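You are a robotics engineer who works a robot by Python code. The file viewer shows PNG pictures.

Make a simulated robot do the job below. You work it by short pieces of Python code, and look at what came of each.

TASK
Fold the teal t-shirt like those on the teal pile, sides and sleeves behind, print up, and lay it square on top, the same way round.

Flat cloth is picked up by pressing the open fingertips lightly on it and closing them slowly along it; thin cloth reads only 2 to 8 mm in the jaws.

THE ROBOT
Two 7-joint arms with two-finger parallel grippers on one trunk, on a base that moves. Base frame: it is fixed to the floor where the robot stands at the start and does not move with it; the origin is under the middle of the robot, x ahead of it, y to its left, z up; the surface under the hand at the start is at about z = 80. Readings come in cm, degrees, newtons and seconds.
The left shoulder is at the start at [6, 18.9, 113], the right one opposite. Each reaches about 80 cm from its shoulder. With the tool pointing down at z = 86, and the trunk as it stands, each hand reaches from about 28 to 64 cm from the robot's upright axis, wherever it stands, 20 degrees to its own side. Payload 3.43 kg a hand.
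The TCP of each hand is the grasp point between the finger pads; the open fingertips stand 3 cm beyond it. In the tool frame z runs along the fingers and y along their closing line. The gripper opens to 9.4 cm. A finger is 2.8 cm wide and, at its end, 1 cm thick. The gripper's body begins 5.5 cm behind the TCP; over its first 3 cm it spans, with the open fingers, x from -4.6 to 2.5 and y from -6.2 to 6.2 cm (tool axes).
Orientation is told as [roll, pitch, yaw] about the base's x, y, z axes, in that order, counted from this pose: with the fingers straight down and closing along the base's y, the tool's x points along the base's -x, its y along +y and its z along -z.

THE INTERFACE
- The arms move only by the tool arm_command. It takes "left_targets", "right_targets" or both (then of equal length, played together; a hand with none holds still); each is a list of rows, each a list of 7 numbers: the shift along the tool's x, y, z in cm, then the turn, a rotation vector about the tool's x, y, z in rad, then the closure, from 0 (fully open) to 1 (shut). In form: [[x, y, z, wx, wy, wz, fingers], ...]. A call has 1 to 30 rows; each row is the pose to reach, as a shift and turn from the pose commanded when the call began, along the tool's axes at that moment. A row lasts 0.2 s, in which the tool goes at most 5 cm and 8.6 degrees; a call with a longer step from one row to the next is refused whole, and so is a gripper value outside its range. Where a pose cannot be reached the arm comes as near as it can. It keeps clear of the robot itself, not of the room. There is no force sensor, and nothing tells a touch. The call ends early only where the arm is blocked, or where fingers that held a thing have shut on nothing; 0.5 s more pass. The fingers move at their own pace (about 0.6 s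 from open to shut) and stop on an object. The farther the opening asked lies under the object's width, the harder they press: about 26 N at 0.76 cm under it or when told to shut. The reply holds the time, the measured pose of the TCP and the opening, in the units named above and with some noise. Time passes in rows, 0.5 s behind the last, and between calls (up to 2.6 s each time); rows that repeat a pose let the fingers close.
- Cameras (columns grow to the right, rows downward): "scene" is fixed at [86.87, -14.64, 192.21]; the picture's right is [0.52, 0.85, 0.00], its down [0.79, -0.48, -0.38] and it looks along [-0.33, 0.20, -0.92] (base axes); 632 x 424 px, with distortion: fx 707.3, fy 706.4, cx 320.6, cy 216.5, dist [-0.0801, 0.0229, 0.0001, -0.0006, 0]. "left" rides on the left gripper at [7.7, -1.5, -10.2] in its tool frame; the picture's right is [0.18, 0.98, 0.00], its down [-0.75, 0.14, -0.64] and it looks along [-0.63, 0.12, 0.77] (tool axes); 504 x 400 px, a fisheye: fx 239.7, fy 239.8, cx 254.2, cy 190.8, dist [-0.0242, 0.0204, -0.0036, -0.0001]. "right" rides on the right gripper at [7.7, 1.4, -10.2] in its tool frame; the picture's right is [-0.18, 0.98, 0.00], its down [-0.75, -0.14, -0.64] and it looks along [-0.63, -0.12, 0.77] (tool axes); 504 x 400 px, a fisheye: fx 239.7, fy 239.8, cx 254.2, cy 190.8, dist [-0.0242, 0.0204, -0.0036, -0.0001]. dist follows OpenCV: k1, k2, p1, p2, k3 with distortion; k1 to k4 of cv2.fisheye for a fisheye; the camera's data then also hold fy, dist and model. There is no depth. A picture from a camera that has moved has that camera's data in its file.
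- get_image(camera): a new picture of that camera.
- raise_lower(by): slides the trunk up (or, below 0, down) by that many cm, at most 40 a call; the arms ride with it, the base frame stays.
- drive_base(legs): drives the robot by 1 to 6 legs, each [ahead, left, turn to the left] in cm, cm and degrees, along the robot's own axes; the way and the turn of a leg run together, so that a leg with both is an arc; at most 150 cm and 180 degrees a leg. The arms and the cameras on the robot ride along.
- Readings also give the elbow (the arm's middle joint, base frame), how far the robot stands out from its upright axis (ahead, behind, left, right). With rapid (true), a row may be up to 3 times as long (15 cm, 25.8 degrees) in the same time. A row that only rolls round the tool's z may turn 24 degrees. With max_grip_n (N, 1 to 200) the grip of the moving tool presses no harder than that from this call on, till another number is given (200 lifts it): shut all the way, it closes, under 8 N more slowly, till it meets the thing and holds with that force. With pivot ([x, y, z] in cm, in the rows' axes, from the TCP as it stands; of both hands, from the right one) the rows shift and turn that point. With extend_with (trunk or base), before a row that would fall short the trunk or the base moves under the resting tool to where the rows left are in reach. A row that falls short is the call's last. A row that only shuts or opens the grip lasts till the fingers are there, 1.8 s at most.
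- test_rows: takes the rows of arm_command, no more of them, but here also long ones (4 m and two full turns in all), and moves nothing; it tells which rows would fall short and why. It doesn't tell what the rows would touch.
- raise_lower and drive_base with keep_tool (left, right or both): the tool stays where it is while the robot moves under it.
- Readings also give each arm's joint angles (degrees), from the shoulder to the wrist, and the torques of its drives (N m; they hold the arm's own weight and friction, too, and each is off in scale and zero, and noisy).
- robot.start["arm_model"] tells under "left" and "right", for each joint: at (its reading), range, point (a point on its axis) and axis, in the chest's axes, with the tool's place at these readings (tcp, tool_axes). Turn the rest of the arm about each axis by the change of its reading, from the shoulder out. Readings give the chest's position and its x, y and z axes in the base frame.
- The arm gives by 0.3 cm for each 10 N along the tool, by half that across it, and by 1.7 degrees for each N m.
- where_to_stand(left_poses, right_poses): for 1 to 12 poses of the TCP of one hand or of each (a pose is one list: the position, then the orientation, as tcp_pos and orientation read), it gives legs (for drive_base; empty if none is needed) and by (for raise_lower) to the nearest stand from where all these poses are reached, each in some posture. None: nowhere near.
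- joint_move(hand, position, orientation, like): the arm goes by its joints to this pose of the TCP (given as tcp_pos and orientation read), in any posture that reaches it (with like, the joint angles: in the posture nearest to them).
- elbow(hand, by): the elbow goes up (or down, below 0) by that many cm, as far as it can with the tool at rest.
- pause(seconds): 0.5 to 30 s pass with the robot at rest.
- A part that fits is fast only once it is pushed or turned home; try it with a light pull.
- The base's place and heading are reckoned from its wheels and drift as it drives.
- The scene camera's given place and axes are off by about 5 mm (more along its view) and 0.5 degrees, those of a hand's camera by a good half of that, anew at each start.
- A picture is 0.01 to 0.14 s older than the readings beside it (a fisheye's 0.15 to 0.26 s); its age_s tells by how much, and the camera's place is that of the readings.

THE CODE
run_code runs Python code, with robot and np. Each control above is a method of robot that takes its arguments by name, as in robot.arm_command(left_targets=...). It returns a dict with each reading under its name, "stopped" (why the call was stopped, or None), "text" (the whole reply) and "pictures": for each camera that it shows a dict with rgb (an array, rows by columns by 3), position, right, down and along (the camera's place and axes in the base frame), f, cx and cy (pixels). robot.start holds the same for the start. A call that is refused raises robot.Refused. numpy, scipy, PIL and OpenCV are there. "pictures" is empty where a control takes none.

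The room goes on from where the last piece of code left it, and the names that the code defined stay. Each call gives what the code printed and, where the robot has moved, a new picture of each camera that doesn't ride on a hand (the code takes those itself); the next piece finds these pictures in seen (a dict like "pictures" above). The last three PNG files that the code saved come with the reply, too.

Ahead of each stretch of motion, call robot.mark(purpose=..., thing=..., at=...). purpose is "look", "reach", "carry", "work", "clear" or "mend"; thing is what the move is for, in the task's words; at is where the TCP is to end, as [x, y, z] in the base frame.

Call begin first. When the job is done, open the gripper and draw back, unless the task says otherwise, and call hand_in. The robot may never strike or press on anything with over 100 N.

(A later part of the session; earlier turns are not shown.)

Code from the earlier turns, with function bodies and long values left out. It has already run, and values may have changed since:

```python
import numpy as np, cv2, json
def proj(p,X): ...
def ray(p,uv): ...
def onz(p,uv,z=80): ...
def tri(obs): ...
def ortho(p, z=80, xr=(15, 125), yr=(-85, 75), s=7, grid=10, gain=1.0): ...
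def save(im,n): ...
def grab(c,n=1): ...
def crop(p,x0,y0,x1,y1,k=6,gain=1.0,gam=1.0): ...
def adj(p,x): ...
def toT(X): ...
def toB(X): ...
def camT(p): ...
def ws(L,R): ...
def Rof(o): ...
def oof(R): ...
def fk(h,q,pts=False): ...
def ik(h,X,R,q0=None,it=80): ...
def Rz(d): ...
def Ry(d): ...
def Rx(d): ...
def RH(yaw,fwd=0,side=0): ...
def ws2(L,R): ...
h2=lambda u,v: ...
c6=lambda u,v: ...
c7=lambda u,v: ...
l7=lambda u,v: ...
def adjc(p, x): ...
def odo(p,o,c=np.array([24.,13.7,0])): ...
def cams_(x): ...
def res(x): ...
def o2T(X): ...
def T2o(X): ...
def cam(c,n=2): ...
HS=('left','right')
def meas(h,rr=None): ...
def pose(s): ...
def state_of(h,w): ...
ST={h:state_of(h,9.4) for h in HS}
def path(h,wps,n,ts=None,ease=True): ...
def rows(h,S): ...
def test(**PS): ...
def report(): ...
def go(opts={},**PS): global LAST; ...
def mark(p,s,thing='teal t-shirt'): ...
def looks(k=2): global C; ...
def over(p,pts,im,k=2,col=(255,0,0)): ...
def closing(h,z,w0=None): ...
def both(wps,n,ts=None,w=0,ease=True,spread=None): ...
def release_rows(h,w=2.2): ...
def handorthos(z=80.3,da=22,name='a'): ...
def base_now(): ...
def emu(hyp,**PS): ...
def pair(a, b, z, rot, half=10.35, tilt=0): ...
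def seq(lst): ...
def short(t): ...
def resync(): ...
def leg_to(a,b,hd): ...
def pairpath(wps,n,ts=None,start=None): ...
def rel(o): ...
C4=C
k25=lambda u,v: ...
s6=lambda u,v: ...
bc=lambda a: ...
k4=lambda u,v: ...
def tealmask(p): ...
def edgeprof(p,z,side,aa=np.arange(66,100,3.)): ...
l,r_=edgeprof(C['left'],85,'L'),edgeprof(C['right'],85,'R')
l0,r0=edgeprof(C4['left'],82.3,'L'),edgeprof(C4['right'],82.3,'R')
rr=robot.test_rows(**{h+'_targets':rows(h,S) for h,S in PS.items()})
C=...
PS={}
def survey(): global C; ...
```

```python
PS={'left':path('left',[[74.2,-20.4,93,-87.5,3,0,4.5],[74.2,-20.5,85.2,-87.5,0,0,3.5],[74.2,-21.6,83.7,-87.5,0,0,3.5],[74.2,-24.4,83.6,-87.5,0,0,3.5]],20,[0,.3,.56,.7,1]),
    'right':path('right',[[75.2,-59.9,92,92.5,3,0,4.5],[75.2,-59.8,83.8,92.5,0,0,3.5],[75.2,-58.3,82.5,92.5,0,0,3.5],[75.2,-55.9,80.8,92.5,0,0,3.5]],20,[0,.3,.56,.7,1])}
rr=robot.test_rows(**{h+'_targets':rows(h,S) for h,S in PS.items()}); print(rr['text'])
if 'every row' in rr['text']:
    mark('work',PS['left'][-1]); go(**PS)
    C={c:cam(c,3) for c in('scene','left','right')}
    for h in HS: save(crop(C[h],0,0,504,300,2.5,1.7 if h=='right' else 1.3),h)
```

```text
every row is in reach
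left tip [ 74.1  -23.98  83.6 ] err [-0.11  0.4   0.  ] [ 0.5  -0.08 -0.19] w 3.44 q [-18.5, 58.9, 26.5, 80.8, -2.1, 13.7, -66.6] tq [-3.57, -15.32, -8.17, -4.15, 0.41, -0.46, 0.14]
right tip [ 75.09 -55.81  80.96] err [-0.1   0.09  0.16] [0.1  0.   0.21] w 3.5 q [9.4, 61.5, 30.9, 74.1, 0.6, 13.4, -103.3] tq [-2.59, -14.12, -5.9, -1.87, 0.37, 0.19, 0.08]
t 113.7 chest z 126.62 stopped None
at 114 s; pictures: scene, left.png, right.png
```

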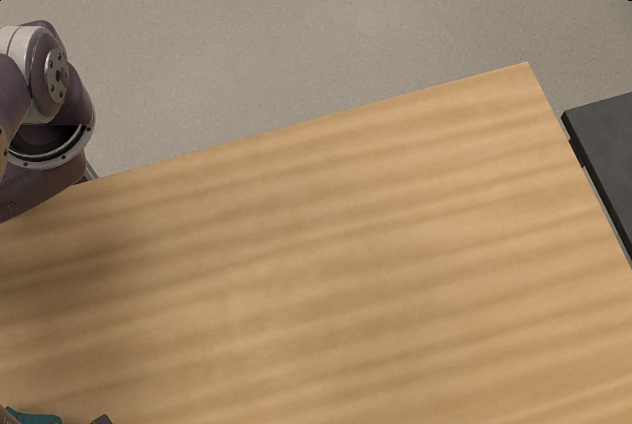

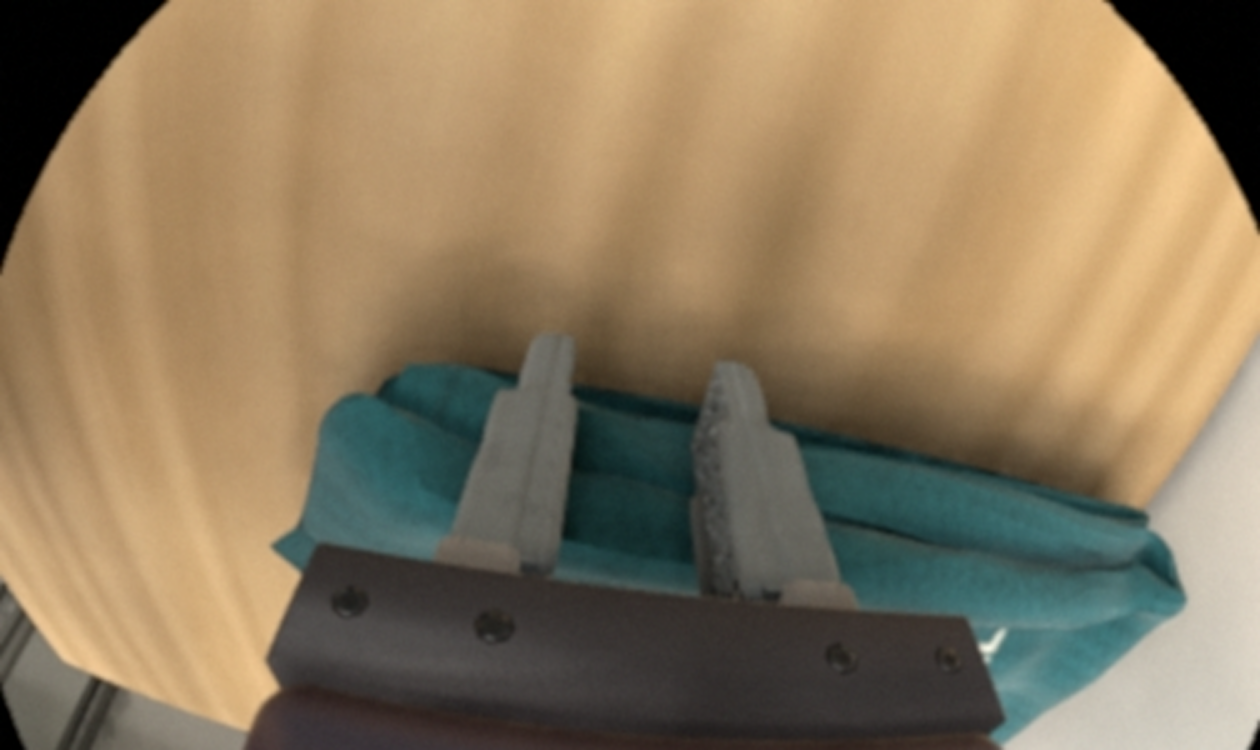

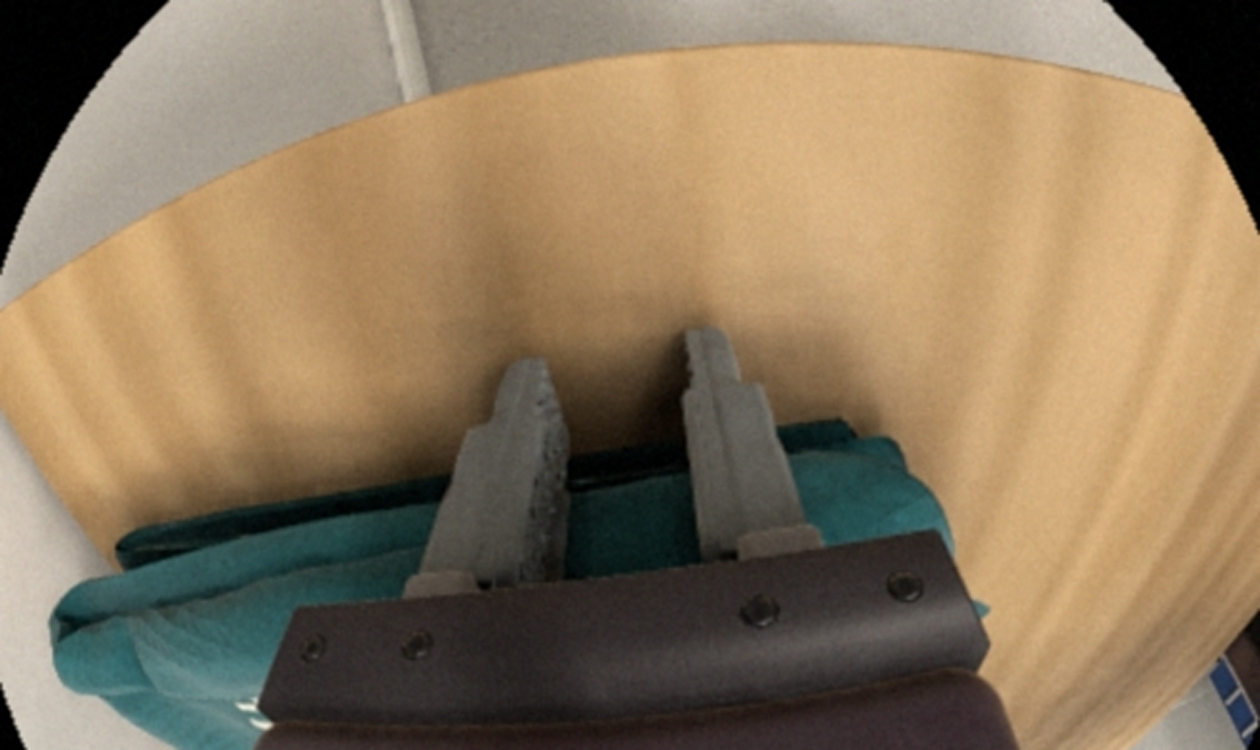

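```python
PS={}
for h,sg in(('left',1),('right',-1)):
    s=ST[h]; y=s[3]
    PS[h]=path(h,[[s[0],s[1]+sg*1.8,s[2]+0.1,y,0,0,3.5],[s[0],s[1]+sg*3.2,s[2]+2,y,0,0,3.5],[s[0],s[1]+sg*3.2,93,y,3,0,6],[74,-39+sg*13,110,-90*sg,10,0,9.4]],17,[0,.2,.36,.6,1])
mark('clear',PS['left'][-1]); go(**PS); survey()
```

```text
left tip [ 73.9  -25.77 109.99] err [-0.08  0.24 -0.  ] [-0.2   0.3   0.21] w 9.27 q [-22.9, 16.6, 20.3, 105.1, -7.7, 29.1, -59.8] tq [-0.87, -11.22, -7.95, -5.14, -0.11, -0.17, 0.05]
right tip [ 73.86 -51.75 110.11] err [-0.14  0.26  0.11] [-0.2   0.   -0.09] w 9.3 q [3.9, 9.7, 26.2, 107.9, 1.3, 26.1, -95.6] tq [0.51, -9.73, -6.85, -4.39, 0.01, -0.18, -0.01]
t 118.1 chest z 126.61 stopped None
a    [66. 69. 72. 75. 78. 81. 84. 87. 90. 93. 96. 99.]
L    [-25.   -24.05 -23.8  -23.9  -23.95 -23.95 -24.05 -24.1  -23.95 -24.2  -24.25 -25.6 ]
R    [-49.85 -55.25 -56.   -55.9  -55.35 -54.75 -54.45 -54.4  -54.2  -54.   -53.55 -53.3 ]
W    [24.85 31.2  32.2  32.   31.4  30.8  30.4  30.3  30.25 29.8  29.3  27.7 ]
pileL [-25.95 -25.25 -25.85 -25.7  -25.5  -25.3  -25.15 -25.   -25.   -24.65 -24.65 -27.65]
pileR [-49.7  -53.6  -53.55 -53.35 -53.35 -53.15 -53.   -52.8  -52.8  -52.45 -52.55 -51.45]
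ztop R [  nan 85.15 84.9  85.2  85.65 86.45 86.7  86.7  86.2  84.65 86.75 85.95]
ztop L [  nan 85.5  85.45 85.75 86.   86.55 86.25 86.55 86.35 86.25 86.6  86.25]
at 118 s; pictures: scene, left.png, right.png, c.png
```

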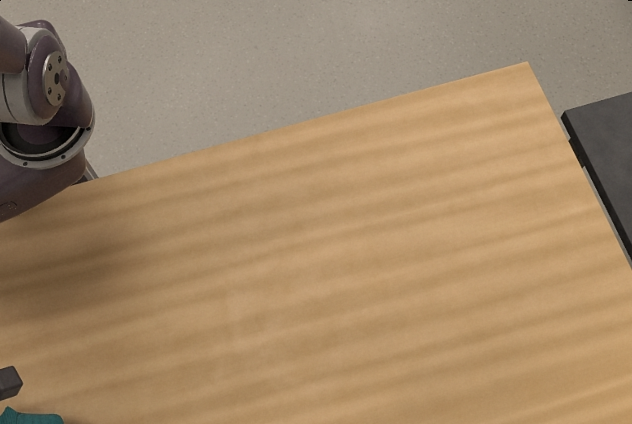

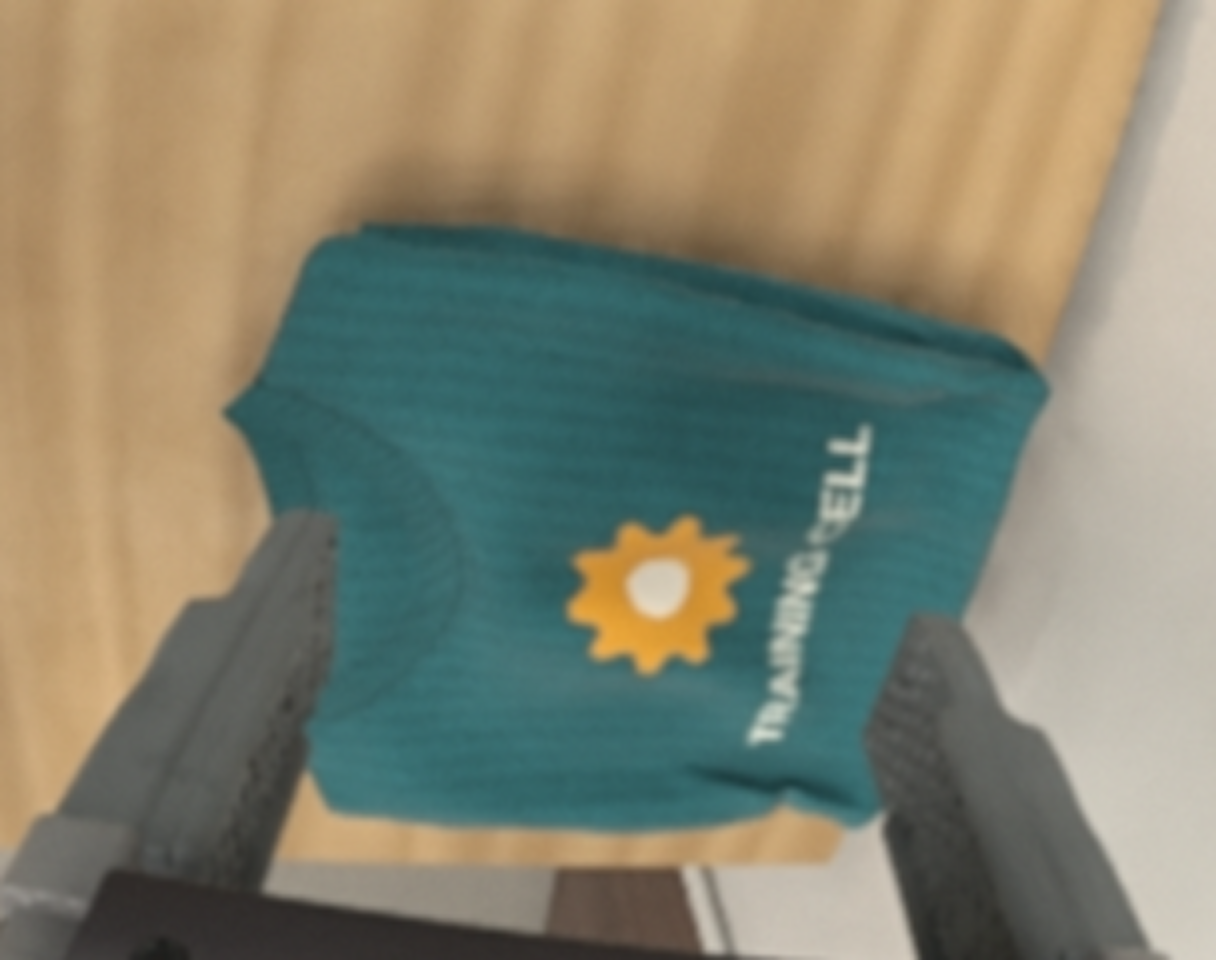

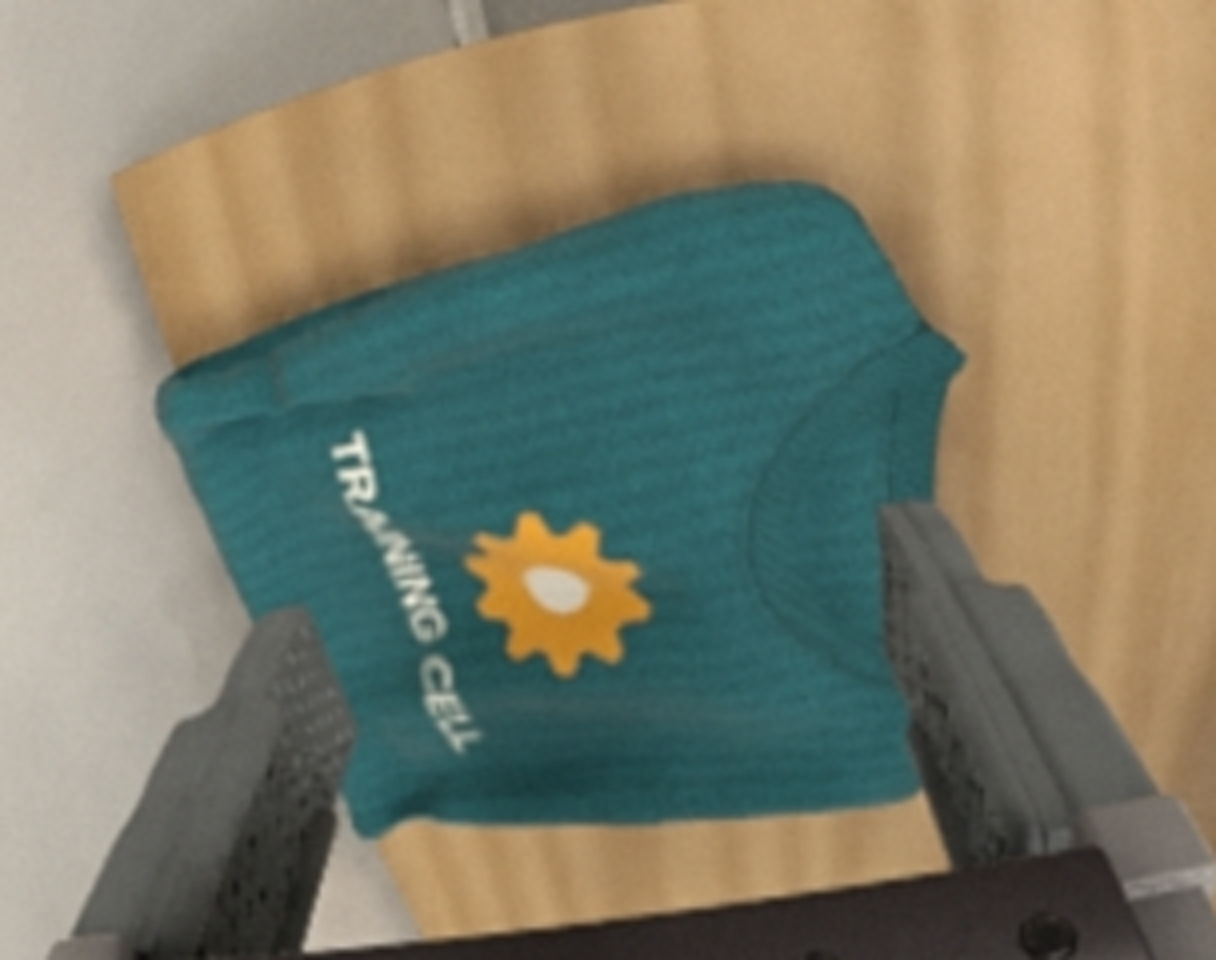

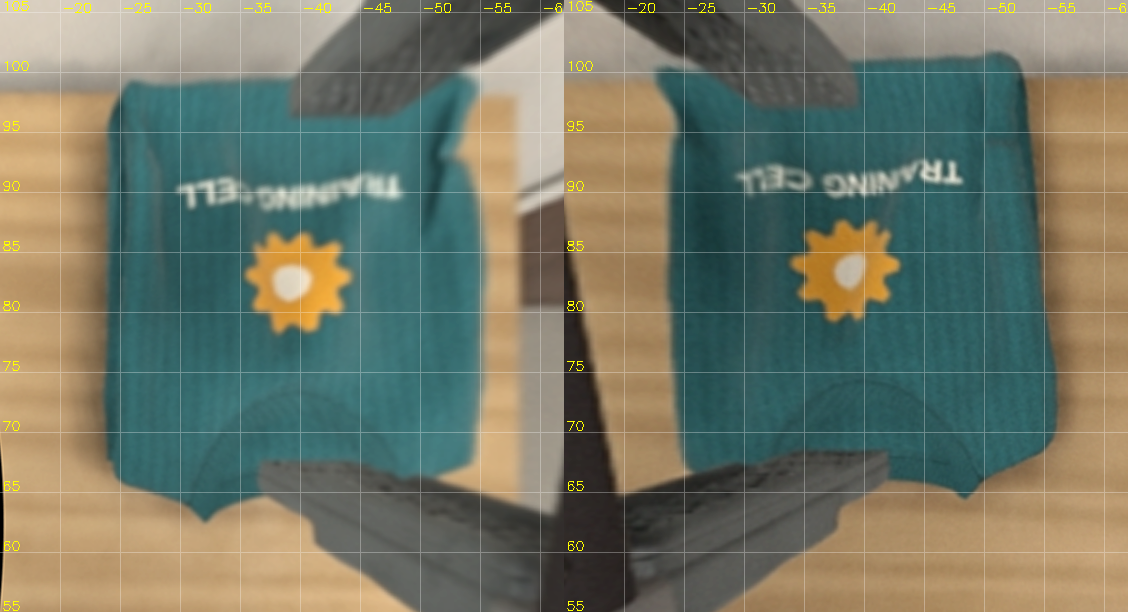

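Request:
hand_in()

```text
Handed in.
```

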